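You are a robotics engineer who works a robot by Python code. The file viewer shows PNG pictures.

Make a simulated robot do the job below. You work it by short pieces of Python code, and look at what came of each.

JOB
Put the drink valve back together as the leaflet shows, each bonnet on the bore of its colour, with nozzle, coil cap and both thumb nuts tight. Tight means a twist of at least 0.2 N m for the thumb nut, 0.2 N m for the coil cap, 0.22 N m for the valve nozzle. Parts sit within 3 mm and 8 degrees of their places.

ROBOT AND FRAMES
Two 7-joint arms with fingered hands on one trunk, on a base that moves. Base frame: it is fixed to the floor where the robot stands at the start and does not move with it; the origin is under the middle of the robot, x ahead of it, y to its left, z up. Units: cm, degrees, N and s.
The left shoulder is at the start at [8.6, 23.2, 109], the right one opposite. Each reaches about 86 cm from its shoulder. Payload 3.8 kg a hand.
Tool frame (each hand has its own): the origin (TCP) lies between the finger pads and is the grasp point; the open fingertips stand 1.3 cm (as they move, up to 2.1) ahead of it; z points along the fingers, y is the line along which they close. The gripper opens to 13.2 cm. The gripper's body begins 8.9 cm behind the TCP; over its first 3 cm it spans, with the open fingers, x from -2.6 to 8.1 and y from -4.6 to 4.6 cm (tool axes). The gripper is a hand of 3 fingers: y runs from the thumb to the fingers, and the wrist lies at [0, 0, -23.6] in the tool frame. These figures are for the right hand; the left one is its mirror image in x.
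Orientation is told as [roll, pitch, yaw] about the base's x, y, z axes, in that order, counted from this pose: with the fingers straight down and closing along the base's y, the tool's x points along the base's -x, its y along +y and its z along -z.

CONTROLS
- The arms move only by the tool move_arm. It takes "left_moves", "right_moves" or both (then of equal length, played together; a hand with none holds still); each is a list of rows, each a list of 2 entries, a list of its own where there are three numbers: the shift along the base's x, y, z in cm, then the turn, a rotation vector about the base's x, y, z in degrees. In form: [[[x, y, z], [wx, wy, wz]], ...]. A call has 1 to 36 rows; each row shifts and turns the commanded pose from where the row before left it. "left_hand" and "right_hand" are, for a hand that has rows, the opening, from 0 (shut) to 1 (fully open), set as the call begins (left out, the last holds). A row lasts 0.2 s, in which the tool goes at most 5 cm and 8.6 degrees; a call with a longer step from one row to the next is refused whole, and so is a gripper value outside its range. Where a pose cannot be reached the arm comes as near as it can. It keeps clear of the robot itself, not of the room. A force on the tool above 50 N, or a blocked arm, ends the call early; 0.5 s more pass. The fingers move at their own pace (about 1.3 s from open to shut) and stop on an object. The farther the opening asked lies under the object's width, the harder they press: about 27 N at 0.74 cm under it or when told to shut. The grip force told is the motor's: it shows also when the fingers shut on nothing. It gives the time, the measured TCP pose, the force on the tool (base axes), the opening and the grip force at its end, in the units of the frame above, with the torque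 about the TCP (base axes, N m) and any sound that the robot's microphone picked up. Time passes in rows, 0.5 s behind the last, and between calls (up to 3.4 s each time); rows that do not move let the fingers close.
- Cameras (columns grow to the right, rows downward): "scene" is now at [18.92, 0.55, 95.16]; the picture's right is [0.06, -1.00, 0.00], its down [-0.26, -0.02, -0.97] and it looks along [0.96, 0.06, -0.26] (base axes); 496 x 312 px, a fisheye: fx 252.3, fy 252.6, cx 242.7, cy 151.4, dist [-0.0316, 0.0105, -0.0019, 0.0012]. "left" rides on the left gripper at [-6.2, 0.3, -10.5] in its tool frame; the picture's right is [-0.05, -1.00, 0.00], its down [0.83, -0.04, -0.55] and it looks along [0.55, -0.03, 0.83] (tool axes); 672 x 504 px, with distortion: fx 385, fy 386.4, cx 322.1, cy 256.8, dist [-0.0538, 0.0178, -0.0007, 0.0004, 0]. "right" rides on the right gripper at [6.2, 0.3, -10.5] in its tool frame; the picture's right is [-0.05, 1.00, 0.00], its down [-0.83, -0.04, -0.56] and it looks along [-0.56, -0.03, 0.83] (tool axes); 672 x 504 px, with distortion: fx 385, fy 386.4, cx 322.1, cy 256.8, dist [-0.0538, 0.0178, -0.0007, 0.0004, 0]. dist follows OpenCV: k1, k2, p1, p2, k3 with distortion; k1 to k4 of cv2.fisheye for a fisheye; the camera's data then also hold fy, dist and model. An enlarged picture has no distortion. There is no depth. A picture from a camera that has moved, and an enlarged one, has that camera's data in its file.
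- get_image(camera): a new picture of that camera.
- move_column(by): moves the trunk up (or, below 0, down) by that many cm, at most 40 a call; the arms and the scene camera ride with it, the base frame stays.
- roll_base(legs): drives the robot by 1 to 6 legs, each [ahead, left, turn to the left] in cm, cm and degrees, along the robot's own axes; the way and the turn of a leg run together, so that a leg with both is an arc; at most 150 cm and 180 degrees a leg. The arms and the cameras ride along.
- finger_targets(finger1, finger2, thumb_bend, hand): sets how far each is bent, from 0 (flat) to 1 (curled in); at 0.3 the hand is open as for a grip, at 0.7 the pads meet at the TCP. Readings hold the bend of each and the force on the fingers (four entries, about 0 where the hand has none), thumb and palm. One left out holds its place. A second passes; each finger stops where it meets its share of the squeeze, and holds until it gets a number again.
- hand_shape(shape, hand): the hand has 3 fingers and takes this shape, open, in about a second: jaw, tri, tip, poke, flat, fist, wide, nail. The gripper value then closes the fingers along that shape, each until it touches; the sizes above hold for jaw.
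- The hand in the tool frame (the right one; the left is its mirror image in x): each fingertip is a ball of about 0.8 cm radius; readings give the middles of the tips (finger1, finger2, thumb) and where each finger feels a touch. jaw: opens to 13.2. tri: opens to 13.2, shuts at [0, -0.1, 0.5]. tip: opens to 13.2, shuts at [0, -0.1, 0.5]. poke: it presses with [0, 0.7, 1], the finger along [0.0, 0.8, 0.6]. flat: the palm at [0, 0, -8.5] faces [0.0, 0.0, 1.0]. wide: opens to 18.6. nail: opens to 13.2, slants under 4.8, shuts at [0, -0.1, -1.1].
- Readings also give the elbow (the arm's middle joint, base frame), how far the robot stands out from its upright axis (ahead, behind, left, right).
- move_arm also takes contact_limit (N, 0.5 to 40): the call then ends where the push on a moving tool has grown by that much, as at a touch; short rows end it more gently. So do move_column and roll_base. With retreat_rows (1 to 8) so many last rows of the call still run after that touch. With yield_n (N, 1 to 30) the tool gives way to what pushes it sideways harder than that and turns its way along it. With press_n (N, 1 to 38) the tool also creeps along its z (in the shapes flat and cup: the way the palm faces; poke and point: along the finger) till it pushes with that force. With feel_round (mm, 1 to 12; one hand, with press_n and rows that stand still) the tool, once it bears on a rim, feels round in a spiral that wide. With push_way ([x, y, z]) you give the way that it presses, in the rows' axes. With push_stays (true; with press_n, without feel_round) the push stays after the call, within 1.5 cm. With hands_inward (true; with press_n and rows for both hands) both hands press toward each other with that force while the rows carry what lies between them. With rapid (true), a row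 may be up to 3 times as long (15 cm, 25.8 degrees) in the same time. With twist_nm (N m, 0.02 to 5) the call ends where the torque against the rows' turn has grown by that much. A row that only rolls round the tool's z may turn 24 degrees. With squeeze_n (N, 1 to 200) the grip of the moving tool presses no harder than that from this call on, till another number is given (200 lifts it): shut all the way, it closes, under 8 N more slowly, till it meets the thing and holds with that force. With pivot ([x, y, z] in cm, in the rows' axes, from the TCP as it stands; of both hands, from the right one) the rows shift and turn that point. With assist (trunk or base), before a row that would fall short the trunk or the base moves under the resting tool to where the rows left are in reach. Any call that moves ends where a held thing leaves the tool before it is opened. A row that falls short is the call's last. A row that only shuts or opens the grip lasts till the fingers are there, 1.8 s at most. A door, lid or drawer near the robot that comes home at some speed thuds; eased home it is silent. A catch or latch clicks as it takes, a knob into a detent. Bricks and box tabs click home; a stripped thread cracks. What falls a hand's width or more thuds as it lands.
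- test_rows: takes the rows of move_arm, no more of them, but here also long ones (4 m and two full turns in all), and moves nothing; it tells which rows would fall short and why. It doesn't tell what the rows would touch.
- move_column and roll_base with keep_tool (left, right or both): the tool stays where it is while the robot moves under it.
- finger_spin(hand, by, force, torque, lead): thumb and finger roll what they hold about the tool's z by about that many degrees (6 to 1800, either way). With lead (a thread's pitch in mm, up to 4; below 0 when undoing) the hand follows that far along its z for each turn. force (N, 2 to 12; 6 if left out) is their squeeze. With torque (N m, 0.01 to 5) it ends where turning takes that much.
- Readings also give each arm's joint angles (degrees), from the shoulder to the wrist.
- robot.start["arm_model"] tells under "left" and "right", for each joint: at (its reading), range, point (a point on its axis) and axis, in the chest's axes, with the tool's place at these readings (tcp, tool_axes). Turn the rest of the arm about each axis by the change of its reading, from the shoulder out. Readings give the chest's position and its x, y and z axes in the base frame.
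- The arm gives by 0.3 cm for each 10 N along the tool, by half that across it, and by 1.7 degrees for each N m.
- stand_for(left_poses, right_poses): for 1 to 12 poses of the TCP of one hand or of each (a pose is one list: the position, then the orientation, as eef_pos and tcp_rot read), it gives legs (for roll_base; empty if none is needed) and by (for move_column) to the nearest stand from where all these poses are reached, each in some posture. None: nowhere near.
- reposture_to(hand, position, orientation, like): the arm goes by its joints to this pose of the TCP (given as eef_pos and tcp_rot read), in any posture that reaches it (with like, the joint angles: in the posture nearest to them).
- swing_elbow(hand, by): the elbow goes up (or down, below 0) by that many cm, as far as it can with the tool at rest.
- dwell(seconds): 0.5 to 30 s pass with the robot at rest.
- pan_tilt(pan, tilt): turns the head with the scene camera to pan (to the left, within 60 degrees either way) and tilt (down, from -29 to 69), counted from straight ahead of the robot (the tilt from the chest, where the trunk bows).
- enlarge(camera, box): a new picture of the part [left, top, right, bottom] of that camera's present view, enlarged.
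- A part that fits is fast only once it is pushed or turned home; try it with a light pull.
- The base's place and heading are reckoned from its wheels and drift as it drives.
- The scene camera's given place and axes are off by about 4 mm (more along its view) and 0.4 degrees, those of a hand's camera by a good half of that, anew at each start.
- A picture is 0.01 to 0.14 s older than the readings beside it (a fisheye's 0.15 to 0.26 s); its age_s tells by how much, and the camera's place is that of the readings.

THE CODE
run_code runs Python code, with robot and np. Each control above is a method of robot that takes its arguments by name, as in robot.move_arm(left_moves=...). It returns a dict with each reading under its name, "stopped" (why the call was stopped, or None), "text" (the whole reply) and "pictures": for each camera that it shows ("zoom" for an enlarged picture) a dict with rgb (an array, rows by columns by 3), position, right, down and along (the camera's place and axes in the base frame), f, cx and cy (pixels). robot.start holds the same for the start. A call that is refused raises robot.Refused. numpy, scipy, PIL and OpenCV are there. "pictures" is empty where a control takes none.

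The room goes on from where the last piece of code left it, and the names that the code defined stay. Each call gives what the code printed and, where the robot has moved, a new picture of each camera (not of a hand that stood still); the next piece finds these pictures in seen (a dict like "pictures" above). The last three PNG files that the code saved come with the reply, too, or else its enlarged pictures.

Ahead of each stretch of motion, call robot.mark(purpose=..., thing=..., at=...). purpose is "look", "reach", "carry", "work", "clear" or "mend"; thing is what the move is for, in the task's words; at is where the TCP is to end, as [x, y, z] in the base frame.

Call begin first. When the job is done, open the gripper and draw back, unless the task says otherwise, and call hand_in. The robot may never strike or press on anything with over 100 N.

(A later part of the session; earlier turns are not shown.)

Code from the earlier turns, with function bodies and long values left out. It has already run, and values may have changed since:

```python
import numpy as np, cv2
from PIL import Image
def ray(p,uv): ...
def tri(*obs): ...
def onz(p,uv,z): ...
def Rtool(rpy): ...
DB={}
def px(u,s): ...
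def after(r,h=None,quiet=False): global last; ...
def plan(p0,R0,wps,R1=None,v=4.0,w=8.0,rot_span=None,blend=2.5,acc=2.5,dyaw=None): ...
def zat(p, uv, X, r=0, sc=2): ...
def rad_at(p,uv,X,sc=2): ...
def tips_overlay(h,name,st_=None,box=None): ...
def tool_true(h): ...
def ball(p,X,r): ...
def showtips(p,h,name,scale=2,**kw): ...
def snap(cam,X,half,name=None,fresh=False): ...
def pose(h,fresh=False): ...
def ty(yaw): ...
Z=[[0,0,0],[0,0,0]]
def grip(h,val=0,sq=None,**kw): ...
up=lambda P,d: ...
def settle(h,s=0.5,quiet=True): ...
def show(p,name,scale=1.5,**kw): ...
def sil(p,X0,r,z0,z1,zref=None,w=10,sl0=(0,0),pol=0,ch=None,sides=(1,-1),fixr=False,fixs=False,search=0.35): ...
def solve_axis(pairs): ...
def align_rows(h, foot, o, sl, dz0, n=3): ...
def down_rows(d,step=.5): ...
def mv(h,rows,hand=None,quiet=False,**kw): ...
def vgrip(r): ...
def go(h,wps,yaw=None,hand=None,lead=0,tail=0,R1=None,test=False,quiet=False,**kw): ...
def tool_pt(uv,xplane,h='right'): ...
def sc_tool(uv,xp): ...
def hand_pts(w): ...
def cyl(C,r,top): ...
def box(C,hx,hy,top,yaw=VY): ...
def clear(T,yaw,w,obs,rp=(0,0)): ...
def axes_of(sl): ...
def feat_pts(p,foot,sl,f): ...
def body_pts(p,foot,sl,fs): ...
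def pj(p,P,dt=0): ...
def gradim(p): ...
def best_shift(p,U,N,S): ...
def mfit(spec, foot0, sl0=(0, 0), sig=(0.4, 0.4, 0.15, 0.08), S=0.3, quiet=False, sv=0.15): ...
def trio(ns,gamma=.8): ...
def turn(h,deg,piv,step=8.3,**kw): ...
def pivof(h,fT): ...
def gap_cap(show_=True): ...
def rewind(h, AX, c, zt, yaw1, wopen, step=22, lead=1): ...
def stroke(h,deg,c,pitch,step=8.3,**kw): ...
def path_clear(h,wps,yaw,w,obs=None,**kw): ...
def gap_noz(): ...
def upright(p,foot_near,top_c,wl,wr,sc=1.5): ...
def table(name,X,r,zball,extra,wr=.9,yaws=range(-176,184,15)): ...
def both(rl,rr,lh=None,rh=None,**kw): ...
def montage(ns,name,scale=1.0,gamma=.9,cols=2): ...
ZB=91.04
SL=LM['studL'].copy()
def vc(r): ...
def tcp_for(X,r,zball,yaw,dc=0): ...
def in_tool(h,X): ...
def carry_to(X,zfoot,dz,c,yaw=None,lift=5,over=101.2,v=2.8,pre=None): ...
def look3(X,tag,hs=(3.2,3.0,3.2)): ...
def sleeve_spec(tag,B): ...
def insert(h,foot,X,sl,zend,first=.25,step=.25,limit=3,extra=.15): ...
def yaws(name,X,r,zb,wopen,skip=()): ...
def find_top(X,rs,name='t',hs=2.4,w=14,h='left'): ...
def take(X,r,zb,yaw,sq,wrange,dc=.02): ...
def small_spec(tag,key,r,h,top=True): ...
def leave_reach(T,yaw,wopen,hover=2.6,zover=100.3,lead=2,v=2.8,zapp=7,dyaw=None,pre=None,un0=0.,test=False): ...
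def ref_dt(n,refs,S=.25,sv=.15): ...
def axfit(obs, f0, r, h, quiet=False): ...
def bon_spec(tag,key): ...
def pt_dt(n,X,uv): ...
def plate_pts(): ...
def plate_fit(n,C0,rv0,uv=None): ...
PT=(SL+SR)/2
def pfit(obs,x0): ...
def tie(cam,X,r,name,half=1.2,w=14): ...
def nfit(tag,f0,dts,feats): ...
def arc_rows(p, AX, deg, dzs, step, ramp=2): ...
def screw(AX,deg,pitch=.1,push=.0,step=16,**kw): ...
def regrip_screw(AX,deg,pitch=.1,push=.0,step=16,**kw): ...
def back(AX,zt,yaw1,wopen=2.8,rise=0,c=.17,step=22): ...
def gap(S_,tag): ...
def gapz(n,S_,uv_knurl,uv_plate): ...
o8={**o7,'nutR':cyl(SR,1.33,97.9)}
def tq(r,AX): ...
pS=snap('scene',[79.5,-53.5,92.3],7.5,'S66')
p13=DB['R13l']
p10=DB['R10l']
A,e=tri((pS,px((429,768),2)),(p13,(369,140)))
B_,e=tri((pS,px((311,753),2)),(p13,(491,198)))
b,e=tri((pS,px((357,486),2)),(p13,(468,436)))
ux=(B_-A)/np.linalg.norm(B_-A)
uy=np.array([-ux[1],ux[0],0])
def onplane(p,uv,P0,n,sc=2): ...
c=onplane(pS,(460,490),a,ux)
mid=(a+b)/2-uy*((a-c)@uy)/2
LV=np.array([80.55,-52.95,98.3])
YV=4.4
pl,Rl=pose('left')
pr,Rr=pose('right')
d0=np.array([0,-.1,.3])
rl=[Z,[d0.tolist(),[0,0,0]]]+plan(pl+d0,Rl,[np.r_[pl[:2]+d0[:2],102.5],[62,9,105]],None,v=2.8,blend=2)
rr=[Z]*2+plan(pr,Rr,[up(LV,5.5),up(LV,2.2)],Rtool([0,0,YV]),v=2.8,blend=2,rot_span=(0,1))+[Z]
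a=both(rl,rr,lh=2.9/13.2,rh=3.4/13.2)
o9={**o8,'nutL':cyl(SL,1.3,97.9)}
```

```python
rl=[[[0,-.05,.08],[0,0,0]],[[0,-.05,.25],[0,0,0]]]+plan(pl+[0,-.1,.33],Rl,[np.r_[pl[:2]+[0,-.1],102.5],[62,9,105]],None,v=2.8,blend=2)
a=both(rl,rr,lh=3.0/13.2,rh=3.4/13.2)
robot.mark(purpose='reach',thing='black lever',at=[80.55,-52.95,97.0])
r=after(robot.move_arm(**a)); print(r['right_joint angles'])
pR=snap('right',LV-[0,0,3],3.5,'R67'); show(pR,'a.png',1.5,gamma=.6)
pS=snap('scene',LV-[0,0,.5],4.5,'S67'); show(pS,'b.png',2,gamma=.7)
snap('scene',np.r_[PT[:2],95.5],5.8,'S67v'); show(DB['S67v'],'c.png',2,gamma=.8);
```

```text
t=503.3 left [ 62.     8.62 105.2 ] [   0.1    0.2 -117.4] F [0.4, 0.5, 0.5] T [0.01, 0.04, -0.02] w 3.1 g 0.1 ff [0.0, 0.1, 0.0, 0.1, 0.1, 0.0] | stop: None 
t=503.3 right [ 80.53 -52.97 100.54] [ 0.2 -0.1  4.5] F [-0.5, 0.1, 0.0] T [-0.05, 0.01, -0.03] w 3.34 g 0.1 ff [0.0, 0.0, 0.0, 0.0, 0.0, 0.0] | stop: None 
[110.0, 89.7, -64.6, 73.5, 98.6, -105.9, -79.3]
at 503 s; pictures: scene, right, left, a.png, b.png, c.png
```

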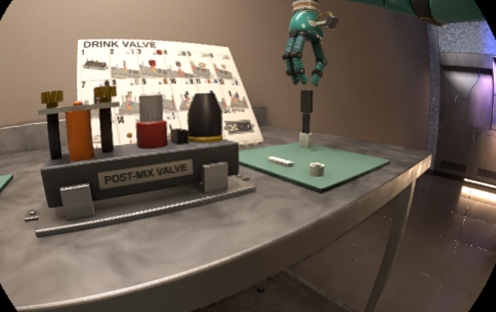

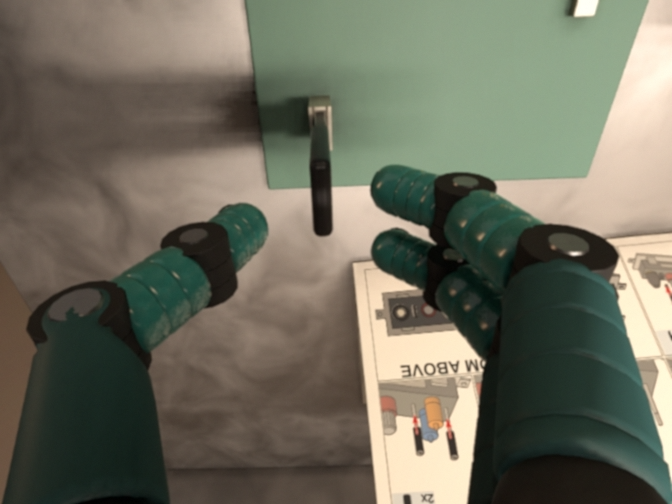

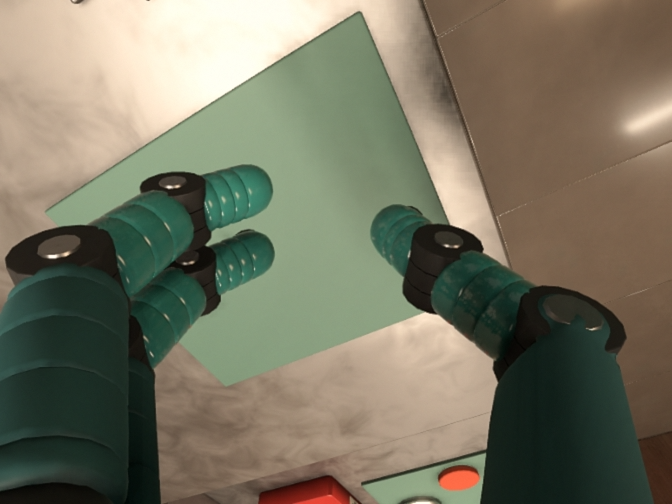

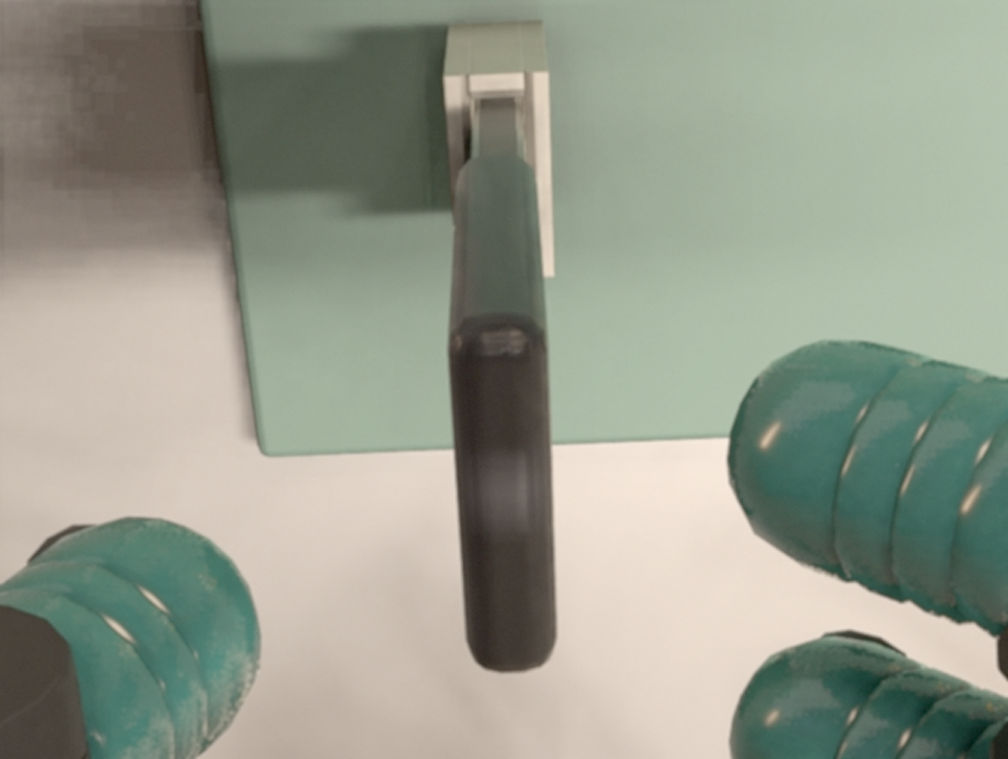

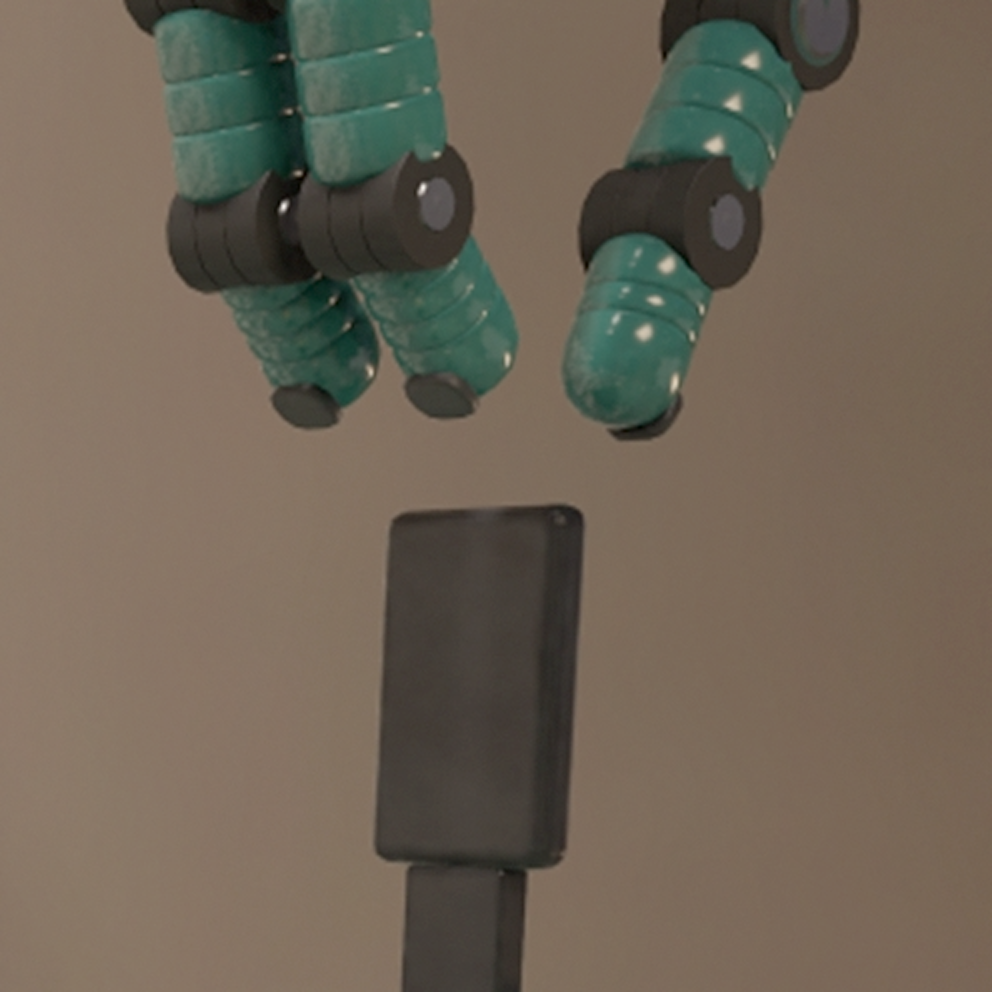

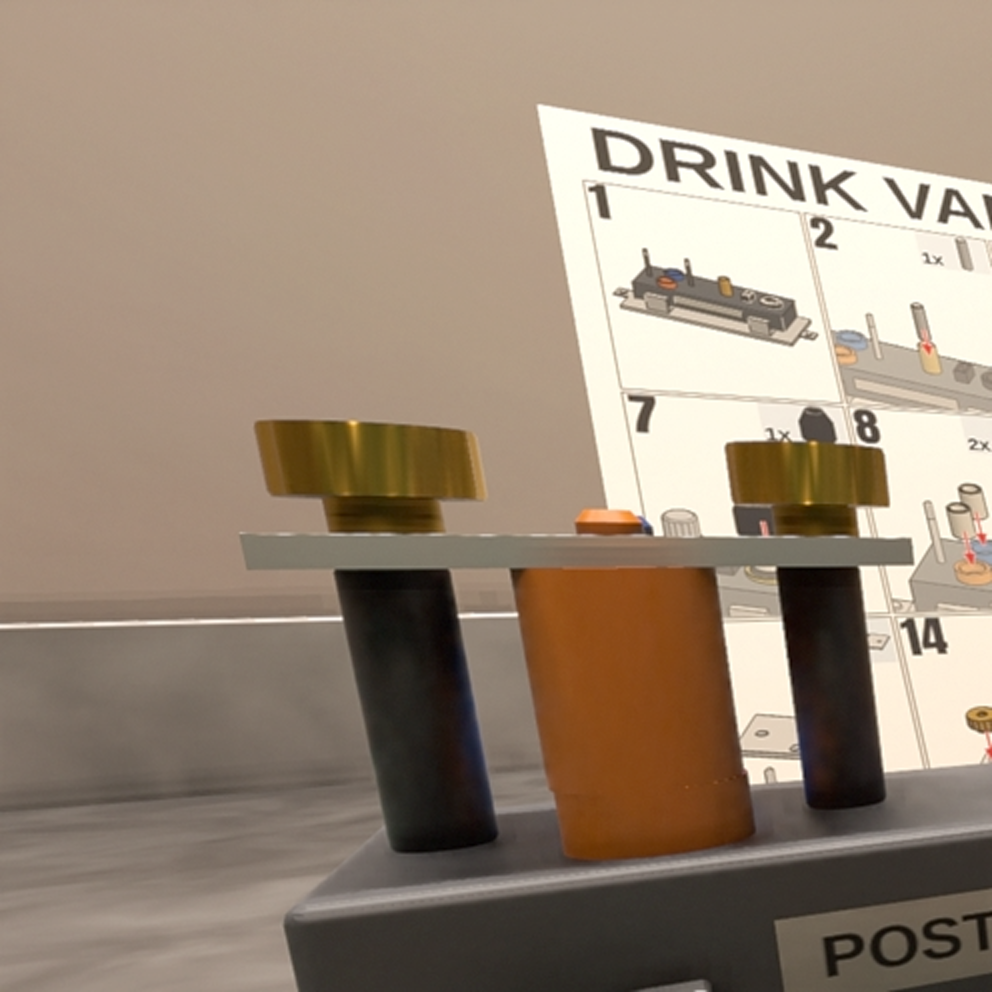

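```python
n_,e1=tri((pR,px((498,330),1.5)),(pS,px((565,510),2))); f_,e2=tri((pR,px((511,668),1.5)),(pS,px((398,516),2))); print(n_,e1,f_,e2)
for z in (98.2,98.3):
    a=onz(pR,px((498,322),1.5),z-.1); b=onz(pR,px((511,671),1.5),z-.07); print(z,a.round(2),b.round(2),((a+b)/2).round(2),'w',np.linalg.norm(a-b).round(2),'yaw',np.degrees(np.arctan2(*(b-a)[[1,0]])).round(1))
for v,u0,u1 in ((360,449,547),(630,465,556)):
    a=onz(pR,px((u0,v),1.5),98.1); b=onz(pR,px((u1,v),1.5),98.1); print(((a+b)/2).round(3),np.linalg.norm(a-b).round(3))
print('holder',onz(pR,px((497,73),1.5),88.8).round(2), 'stem near edge',onz(pR,px((498,99),1.5),88.7).round(2))
q=robot.enlarge(camera='right',box=[340,220,672,470])['pictures']['zoom']; Image.fromarray(q['rgb'][::-1,::-1]).resize((1100,830)).save('a.png')
```

```text
[ 79.043 -52.935  98.221] [0.029, 0.029] [ 82.027 -52.747  98.233] [0.029, 0.029]
98.2 [ 79.   -52.95  98.1 ] [ 82.09 -52.76  98.13] [ 80.55 -52.86  98.12] w 3.1 yaw 3.5
98.3 [ 78.96 -52.96  98.2 ] [ 82.03 -52.77  98.23] [ 80.5  -52.86  98.22] w 3.08 yaw 3.5
[ 79.305 -52.946  98.1  ] 0.761
[ 81.706 -52.778  98.1  ] 0.776
holder [ 79.26 -52.95  88.8 ] stem near edge [ 79.58 -52.93  88.7 ]
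at 503 s; pictures: a.png
```

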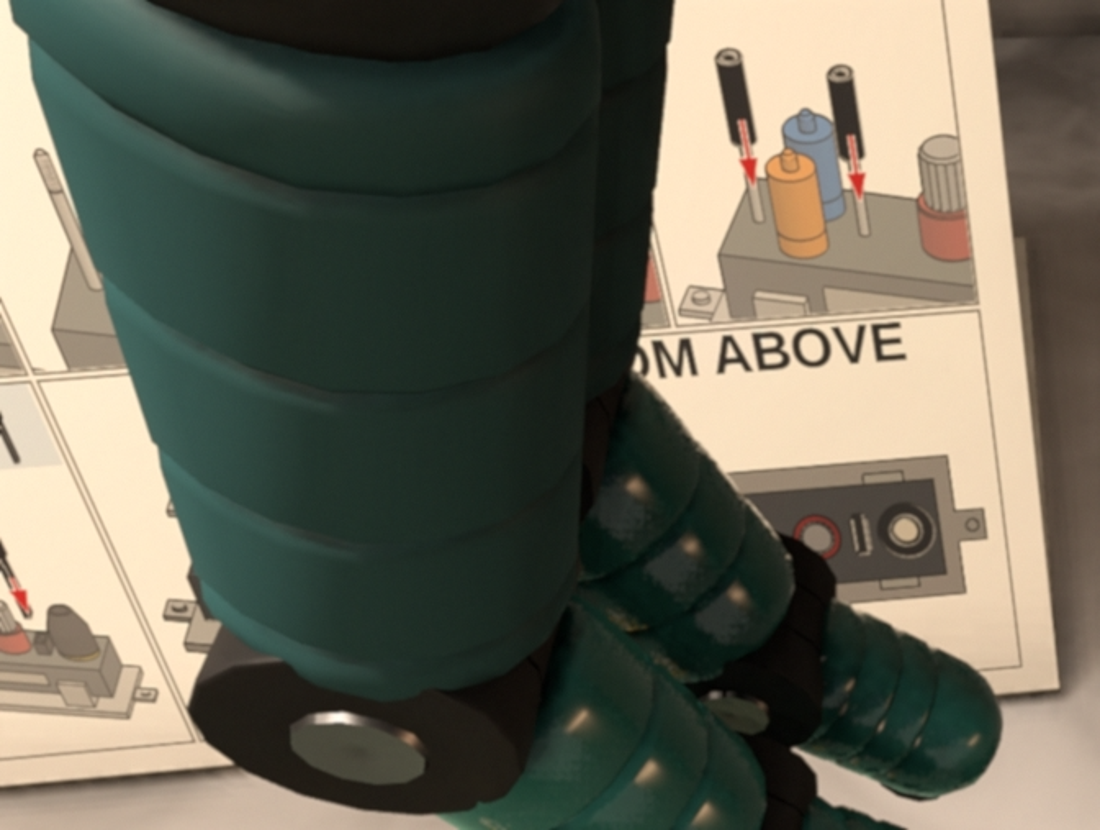

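```python
LV=np.array([80.52,-52.86,98.3]); YV=4.0
r=go('right',[LV+[0,0,-1.8+.47]],yaw=YV,v=.7,acc=1,contact_limit=2.5); assert not r['stopped']
r=grip('right',0,12)
pR=snap('right',LV-[0,0,3],3.5,'R68'); show(pR,'a.png',1.5,gamma=.6)
pS=snap('scene',LV-[0,0,5],7.5,'S68'); show(pS,'b.png',2,gamma=.7);
```

```text
t=505.4 right [ 80.49 -52.88  97.  ] [-0.2  0.2  4.1] F [0.6, 0.4, -0.3] T [0.0, 0.01, 0.01] w 3.34 g 0.0 ff [0.0, 0.1, 0.0, 0.1, 0.0, 0.0] | stop: None 
t=507.1 right [ 80.5  -52.89  97.  ] [-0.2  0.2  4.1] F [1.0, -0.3, 0.3] T [0.0, 0.02, 0.0] w 0.47 g 12.1 ff [2.6, 3.8, 0.0, 0.0, 6.5, 0.0] | stop: None 
  tips [[1.14, 1.12, 0.5], [-1.18, 1.06, 0.43], [0.0, -1.12, 0.4]] [('right_touch', [[1.19, 0.51, 0.49], [-1.18, 0.51, 0.53], [-0.01, -0.34, 0.39]])]
at 507 s; pictures: scene, right, a.png, b.png
```

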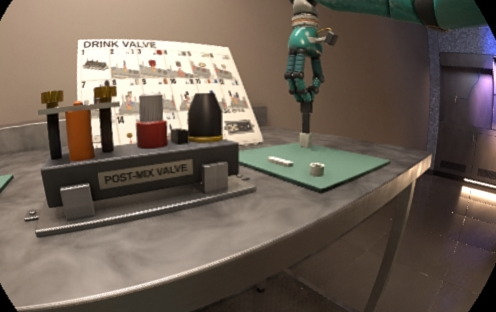

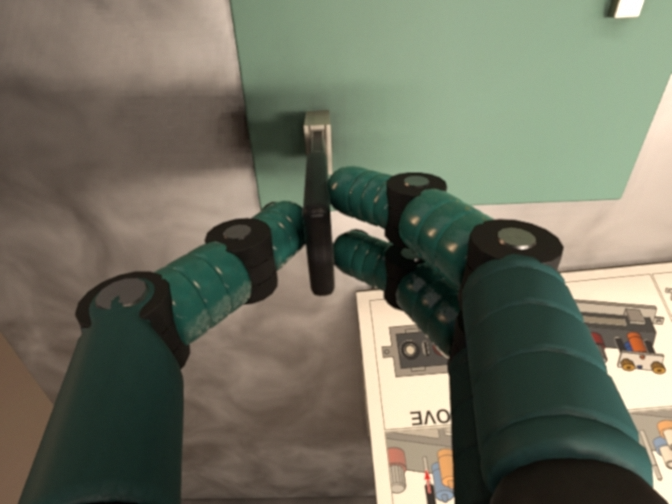

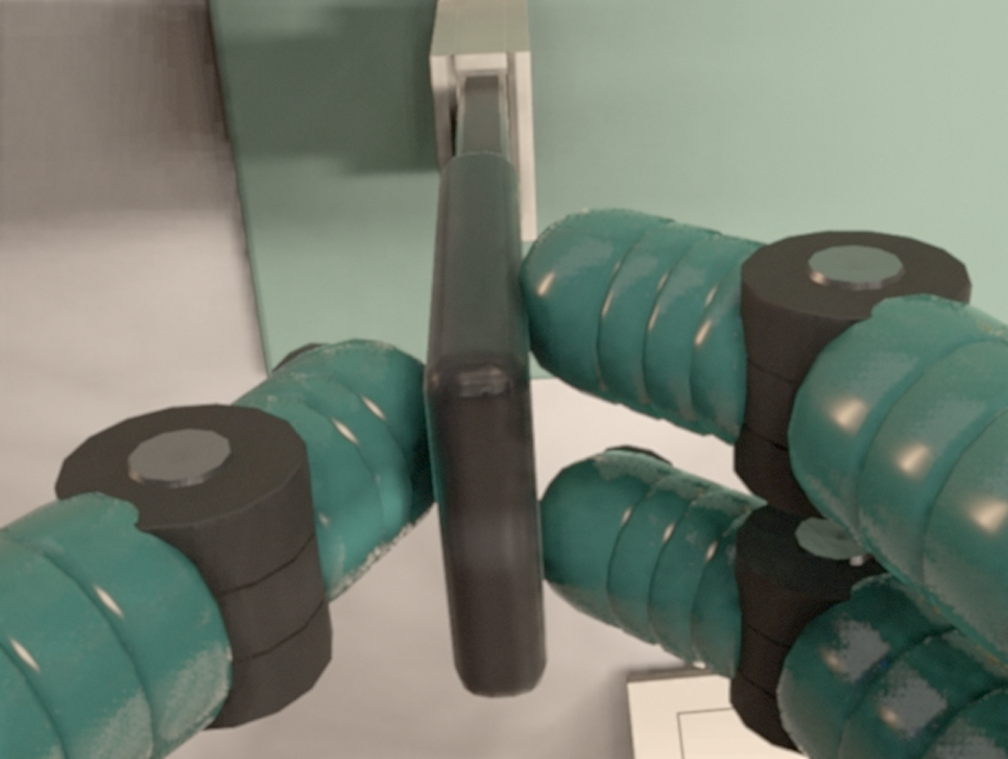

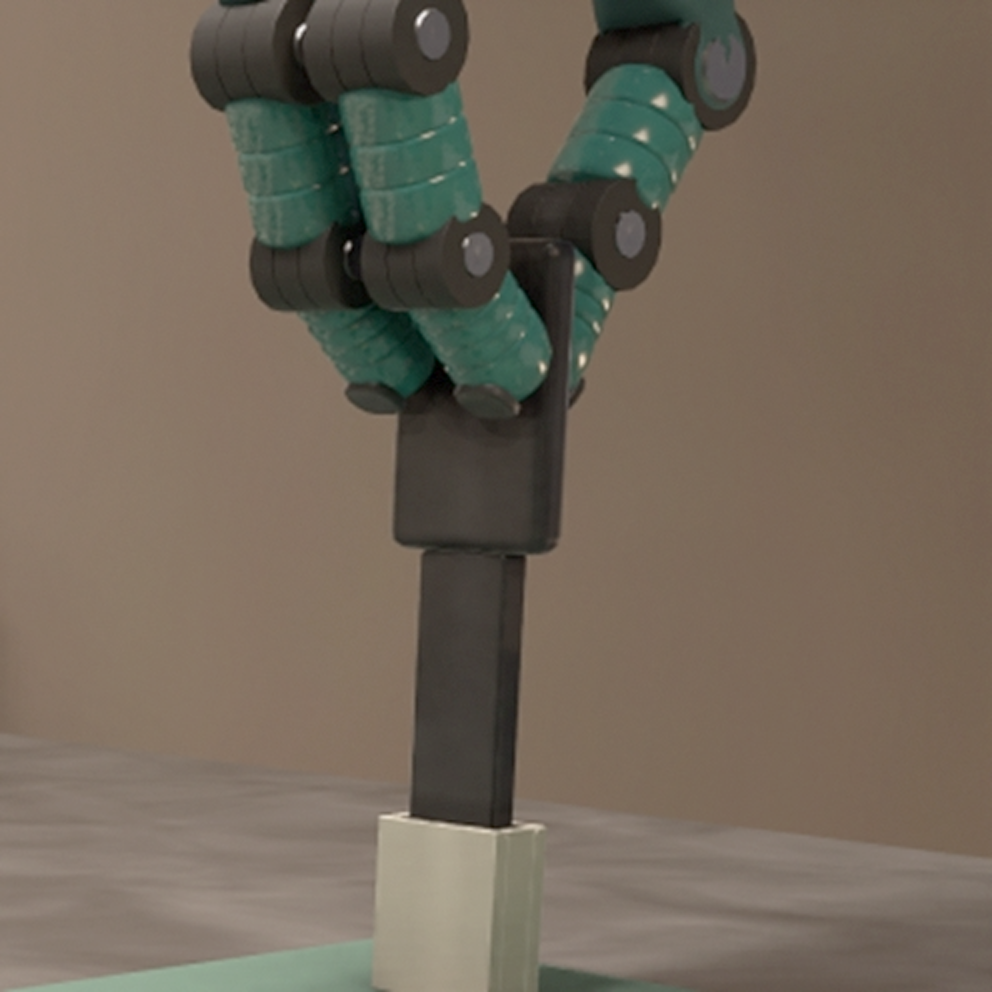

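```python
SK=np.array([70.38,-21.72,92.65]); DZ=97.0-85.87
p,R=pose('right')
W=[up(p,6.0),np.r_[(SK[:2]*.62+p[:2]*.38),98.3+DZ],np.r_[SK[:2],98.3+DZ],np.r_[SK[:2],95.6+DZ]]
rows=down_rows(-.6,.3)+plan(up(p,.6),R,W,Rtool([0,0,4.0]),v=2.6,blend=1.8,acc=2.5)+[Z]*2
print(len(rows),robot.test_rows(right_moves=rows)['text'])
P=p+np.cumsum([r_[0] for r_ in rows],0); print((P-[0,0,DZ]).round(1).tolist())
```

```text
23 every row is in reach
right fingertips at the last pose, as now bent (base frame): [[69.1, -20.7, 106.2], [71.5, -20.6, 106.2], [70.5, -22.7, 106.3]]
[[80.5, -52.9, 86.2], [80.5, -52.9, 86.5], [80.5, -52.9, 87.0], [80.5, -52.9, 88.4], [80.5, -52.8, 90.9], [79.9, -51.1, 92.5], [79.2, -48.9, 93.2], [78.5, -46.7, 93.9], [77.8, -44.4, 94.7], [77.0, -42.2, 95.4], [76.3, -40.0, 96.2], [75.6, -37.7, 96.9], [74.9, -35.5, 97.7], [74.1, -33.2, 98.2], [73.4, -30.9, 98.3], [72.6, -28.5, 98.3], [71.8, -26.2, 98.3], [71.1, -23.9, 98.3], [70.4, -21.8, 97.6], [70.4, -21.7, 96.1], [70.4, -21.7, 95.6], [70.4, -21.7, 95.6], [70.4, -21.7, 95.6]]
at 507 s; pictures: scene
```

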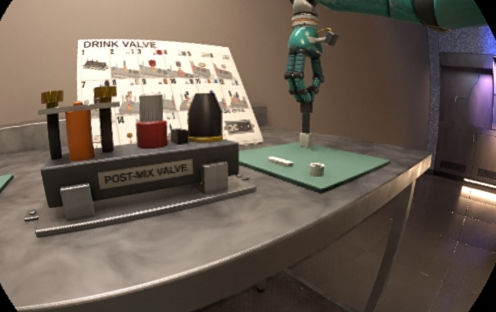

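```python
rows=down_rows(-.6,.3)+plan(up(p,.6),R,W,Rtool([0,0,4.0]),v=2.3,blend=1.8,acc=3.5)+[Z]*2
robot.mark(purpose='carry',thing='black lever into its socket',at=[70.38,-21.72,102.2])
r=mv('right',rows); print(r['right_fingertips'])
pR=snap('right',SK+[0,0,2.5],3.0,'R69'); show(pR,'a.png',1.5,gamma=.55)
pS=snap('scene',SK+[0,0,2.2],3.6,'S69'); show(pS,'b.png',2,gamma=.6)
pS2=snap('scene',SK+[0,0,9],8,'S69b'); show(pS2,'c.png',2,gamma=.6);
```

```text
t=512.5 right [ 70.42 -21.69 106.65] [-0.  -0.2  4.1] F [0.4, 0.4, -0.3] T [-0.01, -0.01, -0.01] w 0.28 g 12.3 ff [5.1, 6.0, 0.0, 0.1, 11.1, 0.1] | stop: None 
[[1.14, 1.12, 0.5], [-1.17, 1.0, 0.66], [-0.01, -0.87, 0.39]]
at 512 s; pictures: scene, right, a.png, b.png, c.png
```

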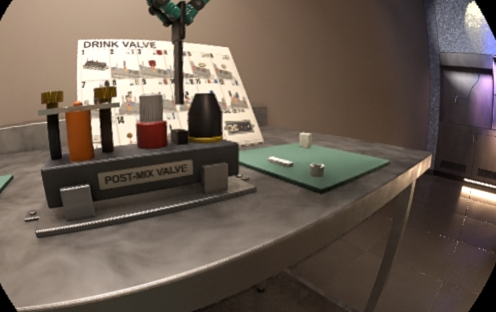

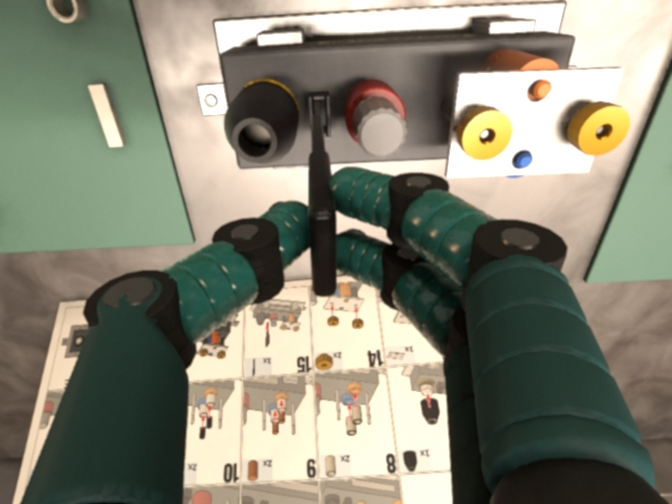

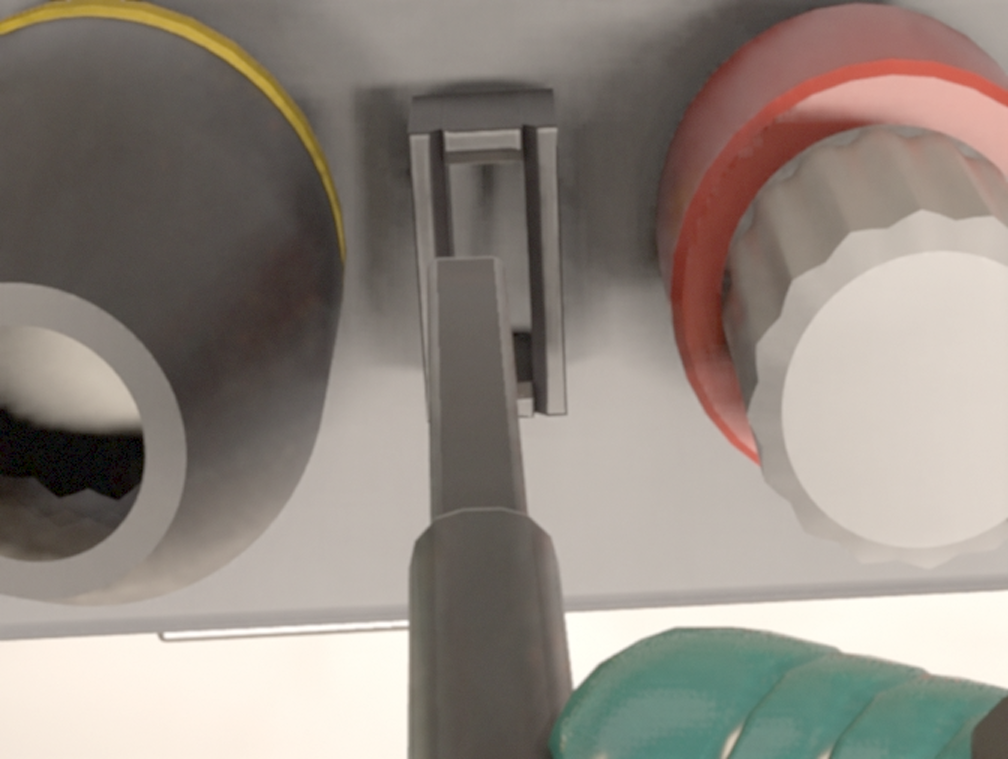

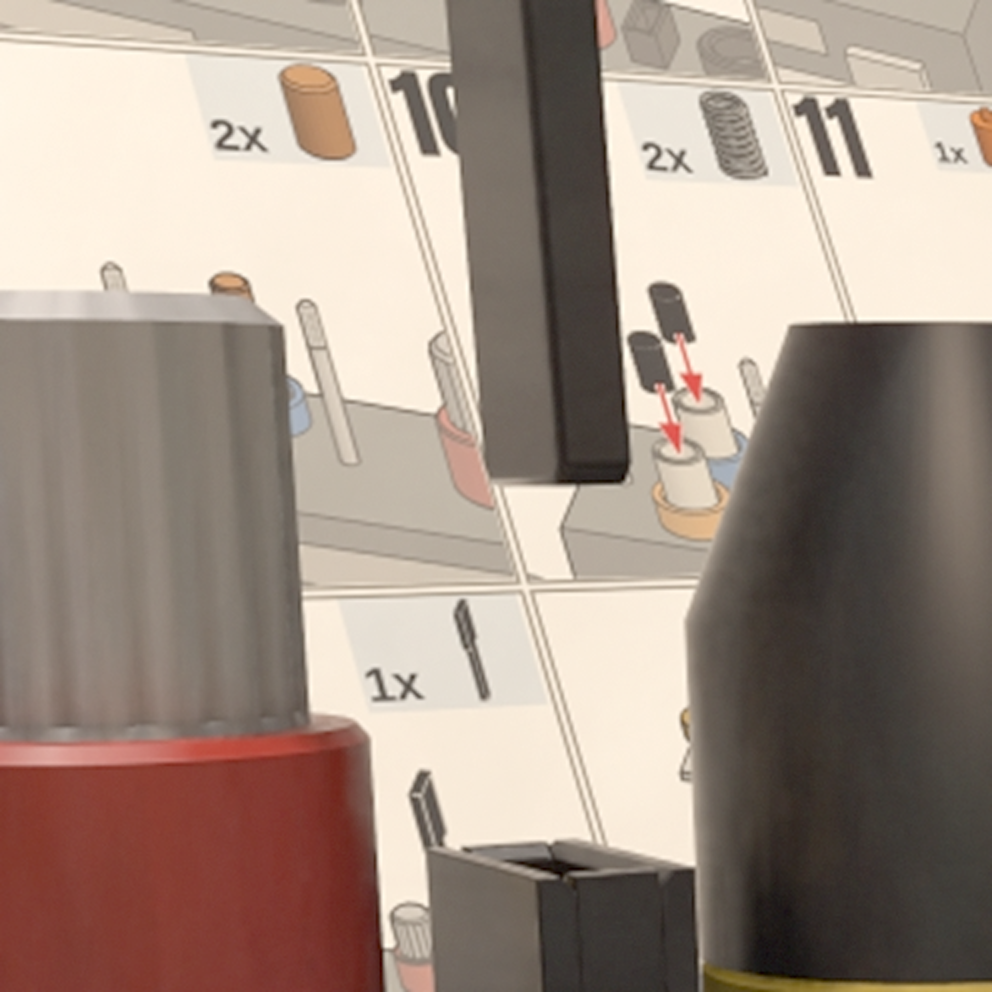

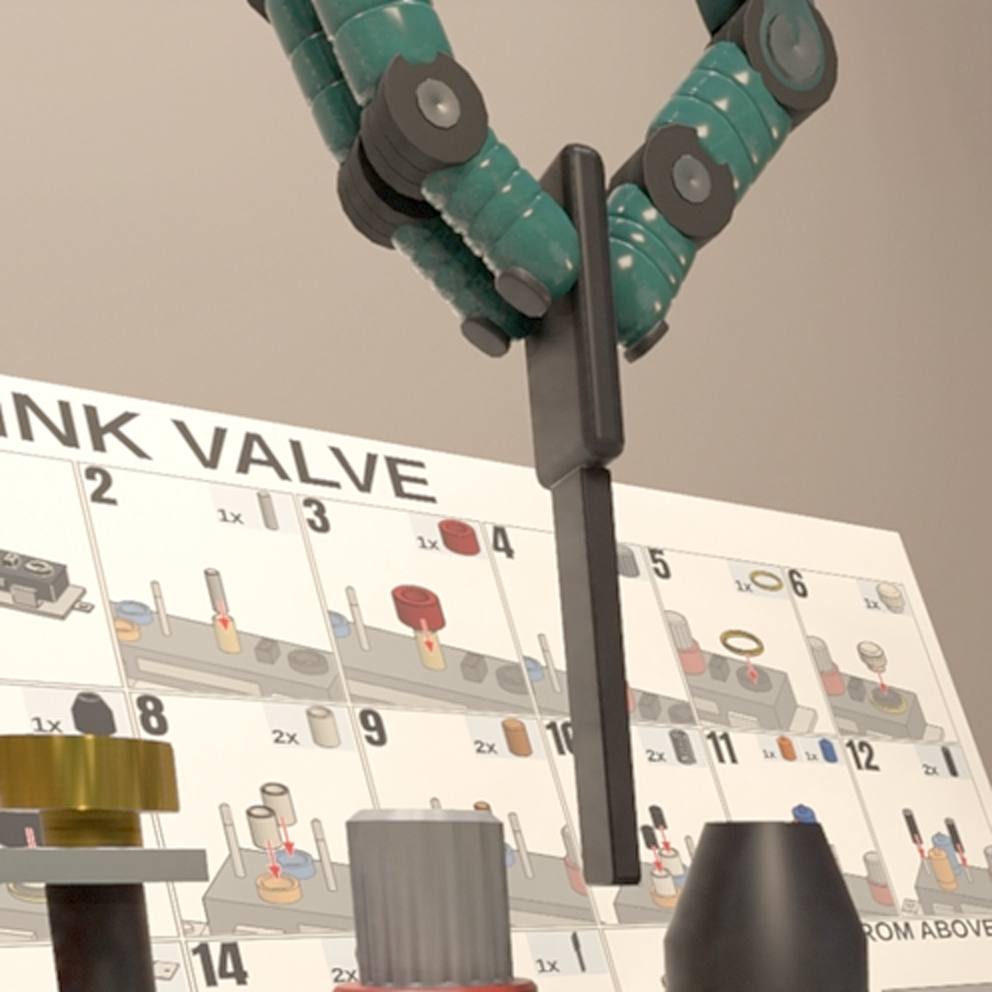

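```python
c1,e1=tri((pR,px((557,127),1.5)),(pS,px((537,881),2))); c2,e2=tri((pR,px((409,134),1.5)),(pS,px((695,868),2))); c3,e3=tri((pR,px((567,414),1.5)),(pS,px((425,849),2)))
print(c1,e1,c2,e2,c3,e3)
zs=(c1[2]+c2[2]+c3[2])/3
Kc=np.array([onz(pR,px(u,1.5),zs) for u in ((557,127),(409,134),(429,421),(567,414))]); sc_=Kc.mean(0)
dx=(Kc[3]-Kc[0]+Kc[2]-Kc[1])/2; print('socket',sc_.round(3),'len',np.linalg.norm(dx).round(3),'w',np.linalg.norm(Kc[0]-Kc[1]).round(3),'yaw',np.degrees(np.arctan2(dx[1],dx[0])).round(2))
print('inner w',np.linalg.norm(onz(pR,px((450,200),1.5),zs-.1)-onz(pR,px((526,197),1.5),zs-.1)).round(3),'inner near edge',((onz(pR,px((485,163),1.5),zs-.1)-sc_)@dx/np.linalg.norm(dx)).round(3))
def line3(o1,o2):
    Ns=[];ds=[]
    for p,a,b,s in (o1,o2):
        o,d1=ray(p,px(a,s)); _,d2=ray(p,px(b,s)); n=np.cross(d1,d2); n/=np.linalg.norm(n); Ns.append(n); ds.append(n@o)
    d=np.cross(*Ns); d/=d[2]; return d,lambda z:np.linalg.solve(np.array(Ns+[[0,0,1]]),ds+[z])
for nm,o1,o2 in (('+y',(pR,(502,262),(526,505),1.5),(pS,(556,460),(527,10),2)),('-y',(pR,(431,265),(432,510),1.5),(pS,(630,455),(595,5),2))):
    d,fz=line3(o1,o2); print(nm,np.degrees(d[:2]).round(2),fz(95.6).round(3))
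ft,e=tri((pR,px((466.5,258),1.5)),(pS,px((594,474),2))); print('foot near edge',ft,e)
far=onplane(pS,(486,468),ft+uy*.285,uy); print('stem width',((far-ft)@ux).round(3))
pP=snap('right',pose('right')[0]+[0,0,.5],2.6,'R69p'); show(pP,'a.png',1.5,gamma=.55);
```

```text
[ 69.059 -21.171  92.608] [0.022, 0.022] [ 69.14  -22.445  92.619] [0.023, 0.023] [ 71.518 -20.994  92.615] [0.016, 0.016]
socket [ 70.337 -21.697  92.614] len 2.468 w 1.276 yaw 4.15
inner w 0.667 inner near edge -0.947
+y [-1.5   1.28] [ 69.422 -21.618  95.6  ]
-y [1.63 1.35] [ 69.32  -22.167  95.6  ]
foot near edge [ 69.424 -21.897  95.645] [0.008, 0.008]
stem width 1.485
at 512 s; pictures: a.png
```

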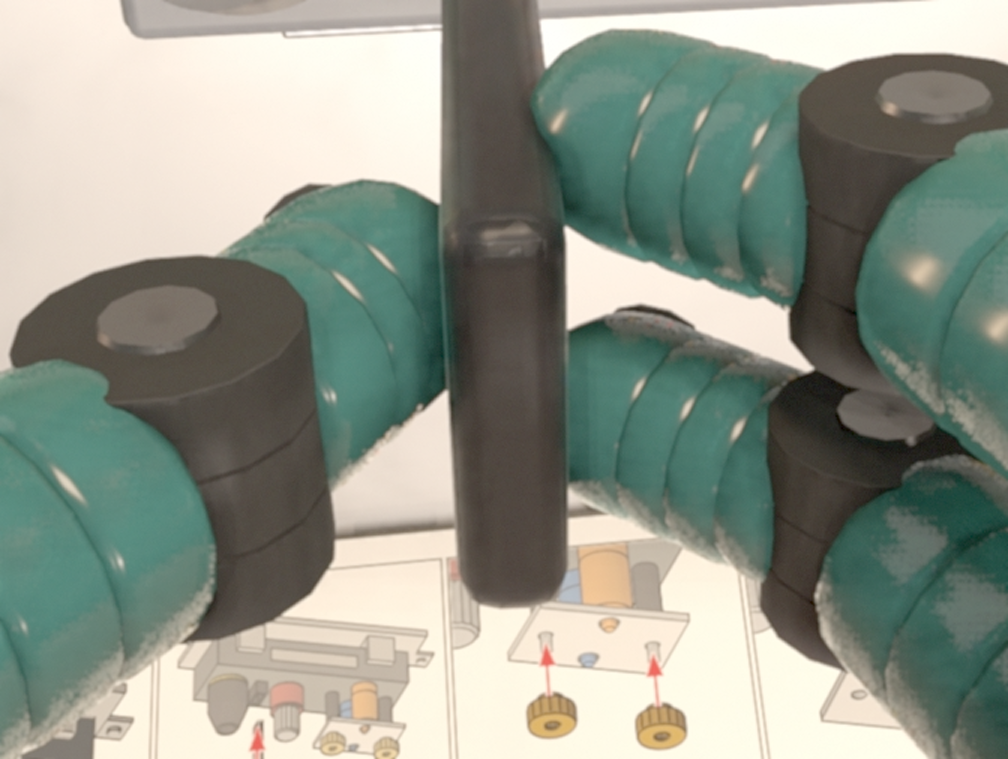

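```python
tn,e=tri((pP,px((503,230),1.5)),(pS2,px((583,148),2))); print('top near',tn,e)
zt=tn[2]
a=onz(pP,px((503,222),1.5),zt-.03); b=onz(pP,px((513,607),1.5),zt); tc=(a+b)/2; print(a.round(2),b.round(2),'w',np.linalg.norm(a-b).round(2),'centre',tc.round(3))
m1=(onz(pP,px((441,260),1.5),zt-.1)+onz(pP,px((565,260),1.5),zt-.1))/2; m2=(onz(pP,px((458,560),1.5),zt-.1)+onz(pP,px((568,560),1.5),zt-.1))/2
lyaw=np.degrees(np.arctan2(*(m2-m1)[[1,0]])); print('lever yaw',lyaw.round(2))
uxl=np.array([np.cos(np.radians(lyaw)),np.sin(np.radians(lyaw)),0])
foot=ft+uxl*.87; foot[2]=ft[2]-.06; sl=(tc-foot)[:2]/(tc-foot)[2]; print('foot',foot.round(3),'tilt',np.degrees(sl).round(2),'len',(tc-foot)[2].round(2),'off',(foot-sc_).round(3))
```

```text
top near [ 68.974 -21.61  107.949] [0.007, 0.007]
[ 68.94 -21.6  107.92] [ 71.97 -21.47 107.95] w 3.04 centre [ 70.454 -21.536 107.934]
lever yaw 2.93
foot [ 70.292 -21.853  95.585] tilt [0.75 1.47] len 12.35 off [-0.045 -0.156  2.972]
at 512 s; pictures: none, as the robot has not moved
```

```python
z0=pose('right')[0][2]
rows=align_rows('right',foot,(foot-sc_)[:2],sl,1.5,3)
for r_ in rows: pass
rows=[[d,[w[0],w[1],(4.15-lyaw)/3]] for d,w in rows]
rows+=down_rows(1.2,.4)+down_rows(foot[2]-2.7-ZB+.15,.2)
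r=mv('right',rows,contact_limit=3); print('foot z',round(foot[2]-(z0-pose('right')[0][2]),2))
pR=snap('right',SK+[0,0,1.5],3.0,'R70'); show(pR,'a.png',1.5,gamma=.55)
pS=snap('scene',SK+[0,0,.8],2.8,'S70'); show(pS,'b.png',2,gamma=.6)
pS2=snap('scene',SK+[0,0,5],8,'S70b'); show(pS2,'c.png',2,gamma=.6);
```

```text
t=516.3 right [ 70.34 -21.85 102.23] [ 1.3 -1.   5.1] F [0.7, 1.0, -0.6] T [0.0, 0.01, 0.04] w 0.3 g 11.8 ff [5.4, 6.4, 0.1, 0.0, 11.4, 0.1] | stop: stopped in row 16 (right hand): the force on the tool changed by as much as was asked; the commanded pose now lies on the row's line, as far along as the tool got | SOUND ['snap']
foot z 91.16
at 516 s; pictures: scene, right, a.png, b.png, c.png
```

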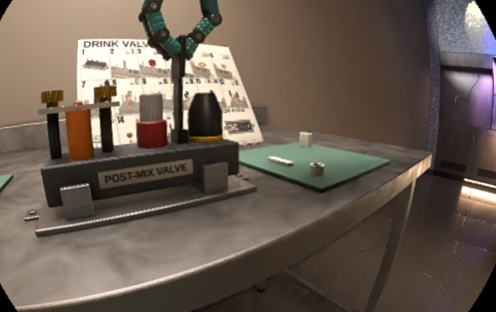

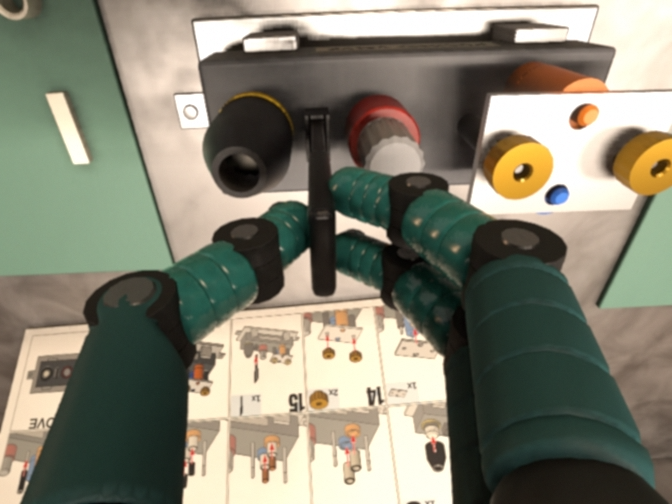

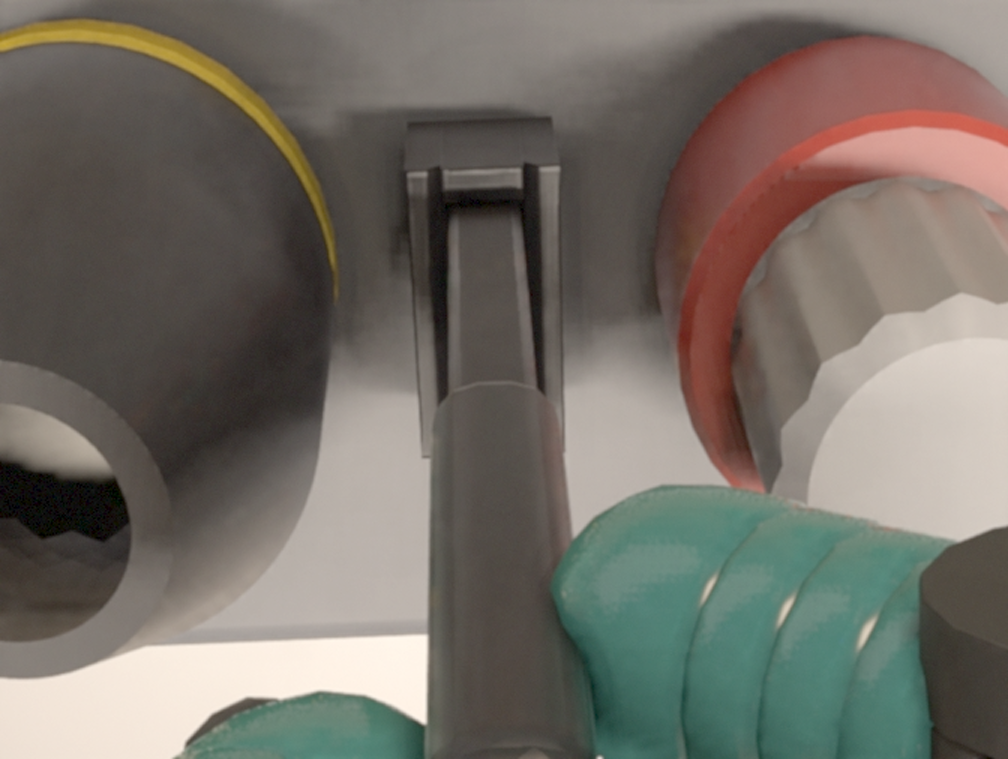

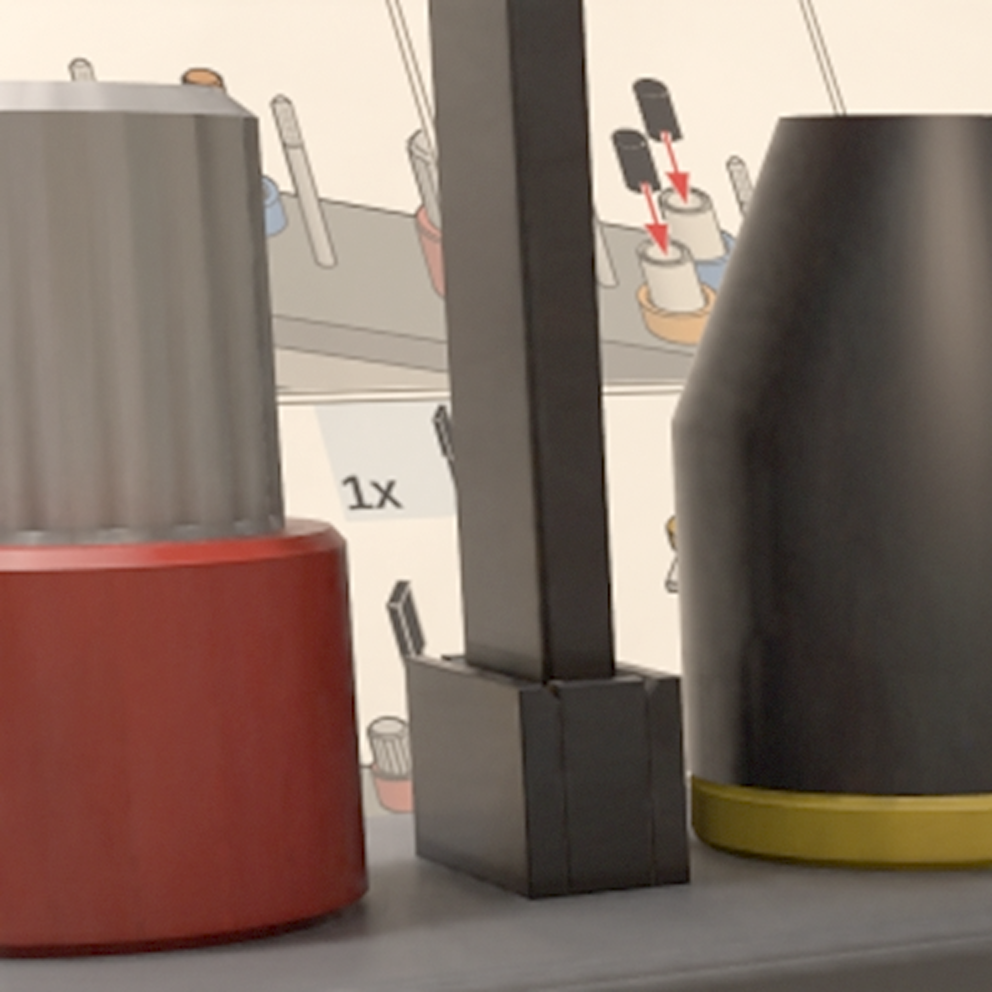

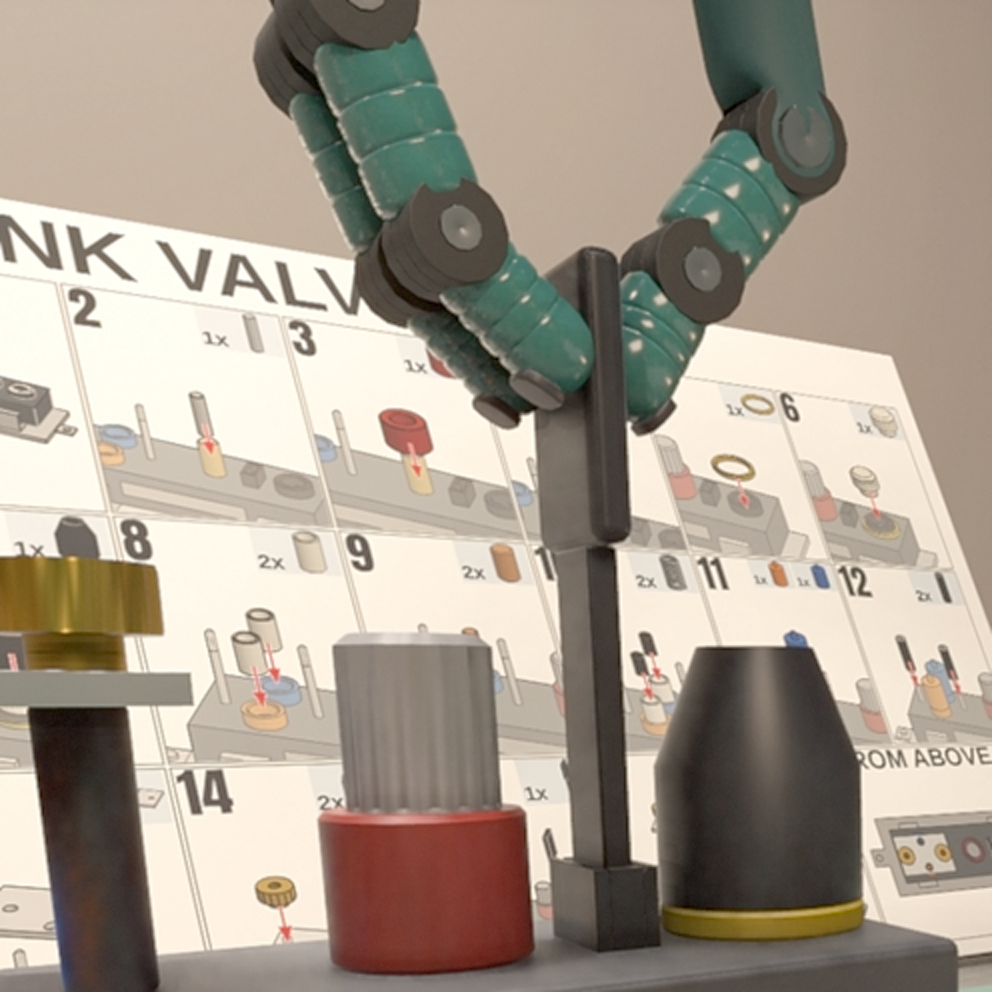

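```python
robot.mark(purpose='work',thing='press the lever home and test it with a light pull',at=[70.34,-21.85,102.15])
def ptop(n):
    p=snap('scene',SK+[0,0,5],3,n); return p
p0_=ptop('S71a')
r=mv('right',down_rows(.24,.12)+[Z]*2); print(r.get('right_mean force')); ptop('S71b')
r=mv('right',down_rows(-.42,.14)+[Z]*2); print(r.get('right_mean force')); ptop('S71c')
montage(['S71a','S71b','S71c'],'a.png',.9,gamma=.7,cols=3)
```

```text
t=517.2 right [ 70.28 -21.82 102.03] [ 1.3 -1.1  5.1] F [0.5, -0.3, 3.3] T [-0.02, -0.01, -0.03] w 0.29 g 12.1 ff [5.3, 6.5, 0.1, 0.1, 12.3, 0.0] | stop: None 
[0.05, -0.43, 4.41]
t=518.3 right [ 70.32 -21.83 102.16] [ 1.2 -1.   5. ] F [-0.3, 0.1, -5.2] T [-0.01, -0.02, -0.01] w 0.29 g 11.9 ff [4.9, 5.9, 0.1, 0.1, 10.4, 0.1] | stop: None 
[0.11, 0.31, -4.12]
at 518 s; pictures: scene, a.png
```

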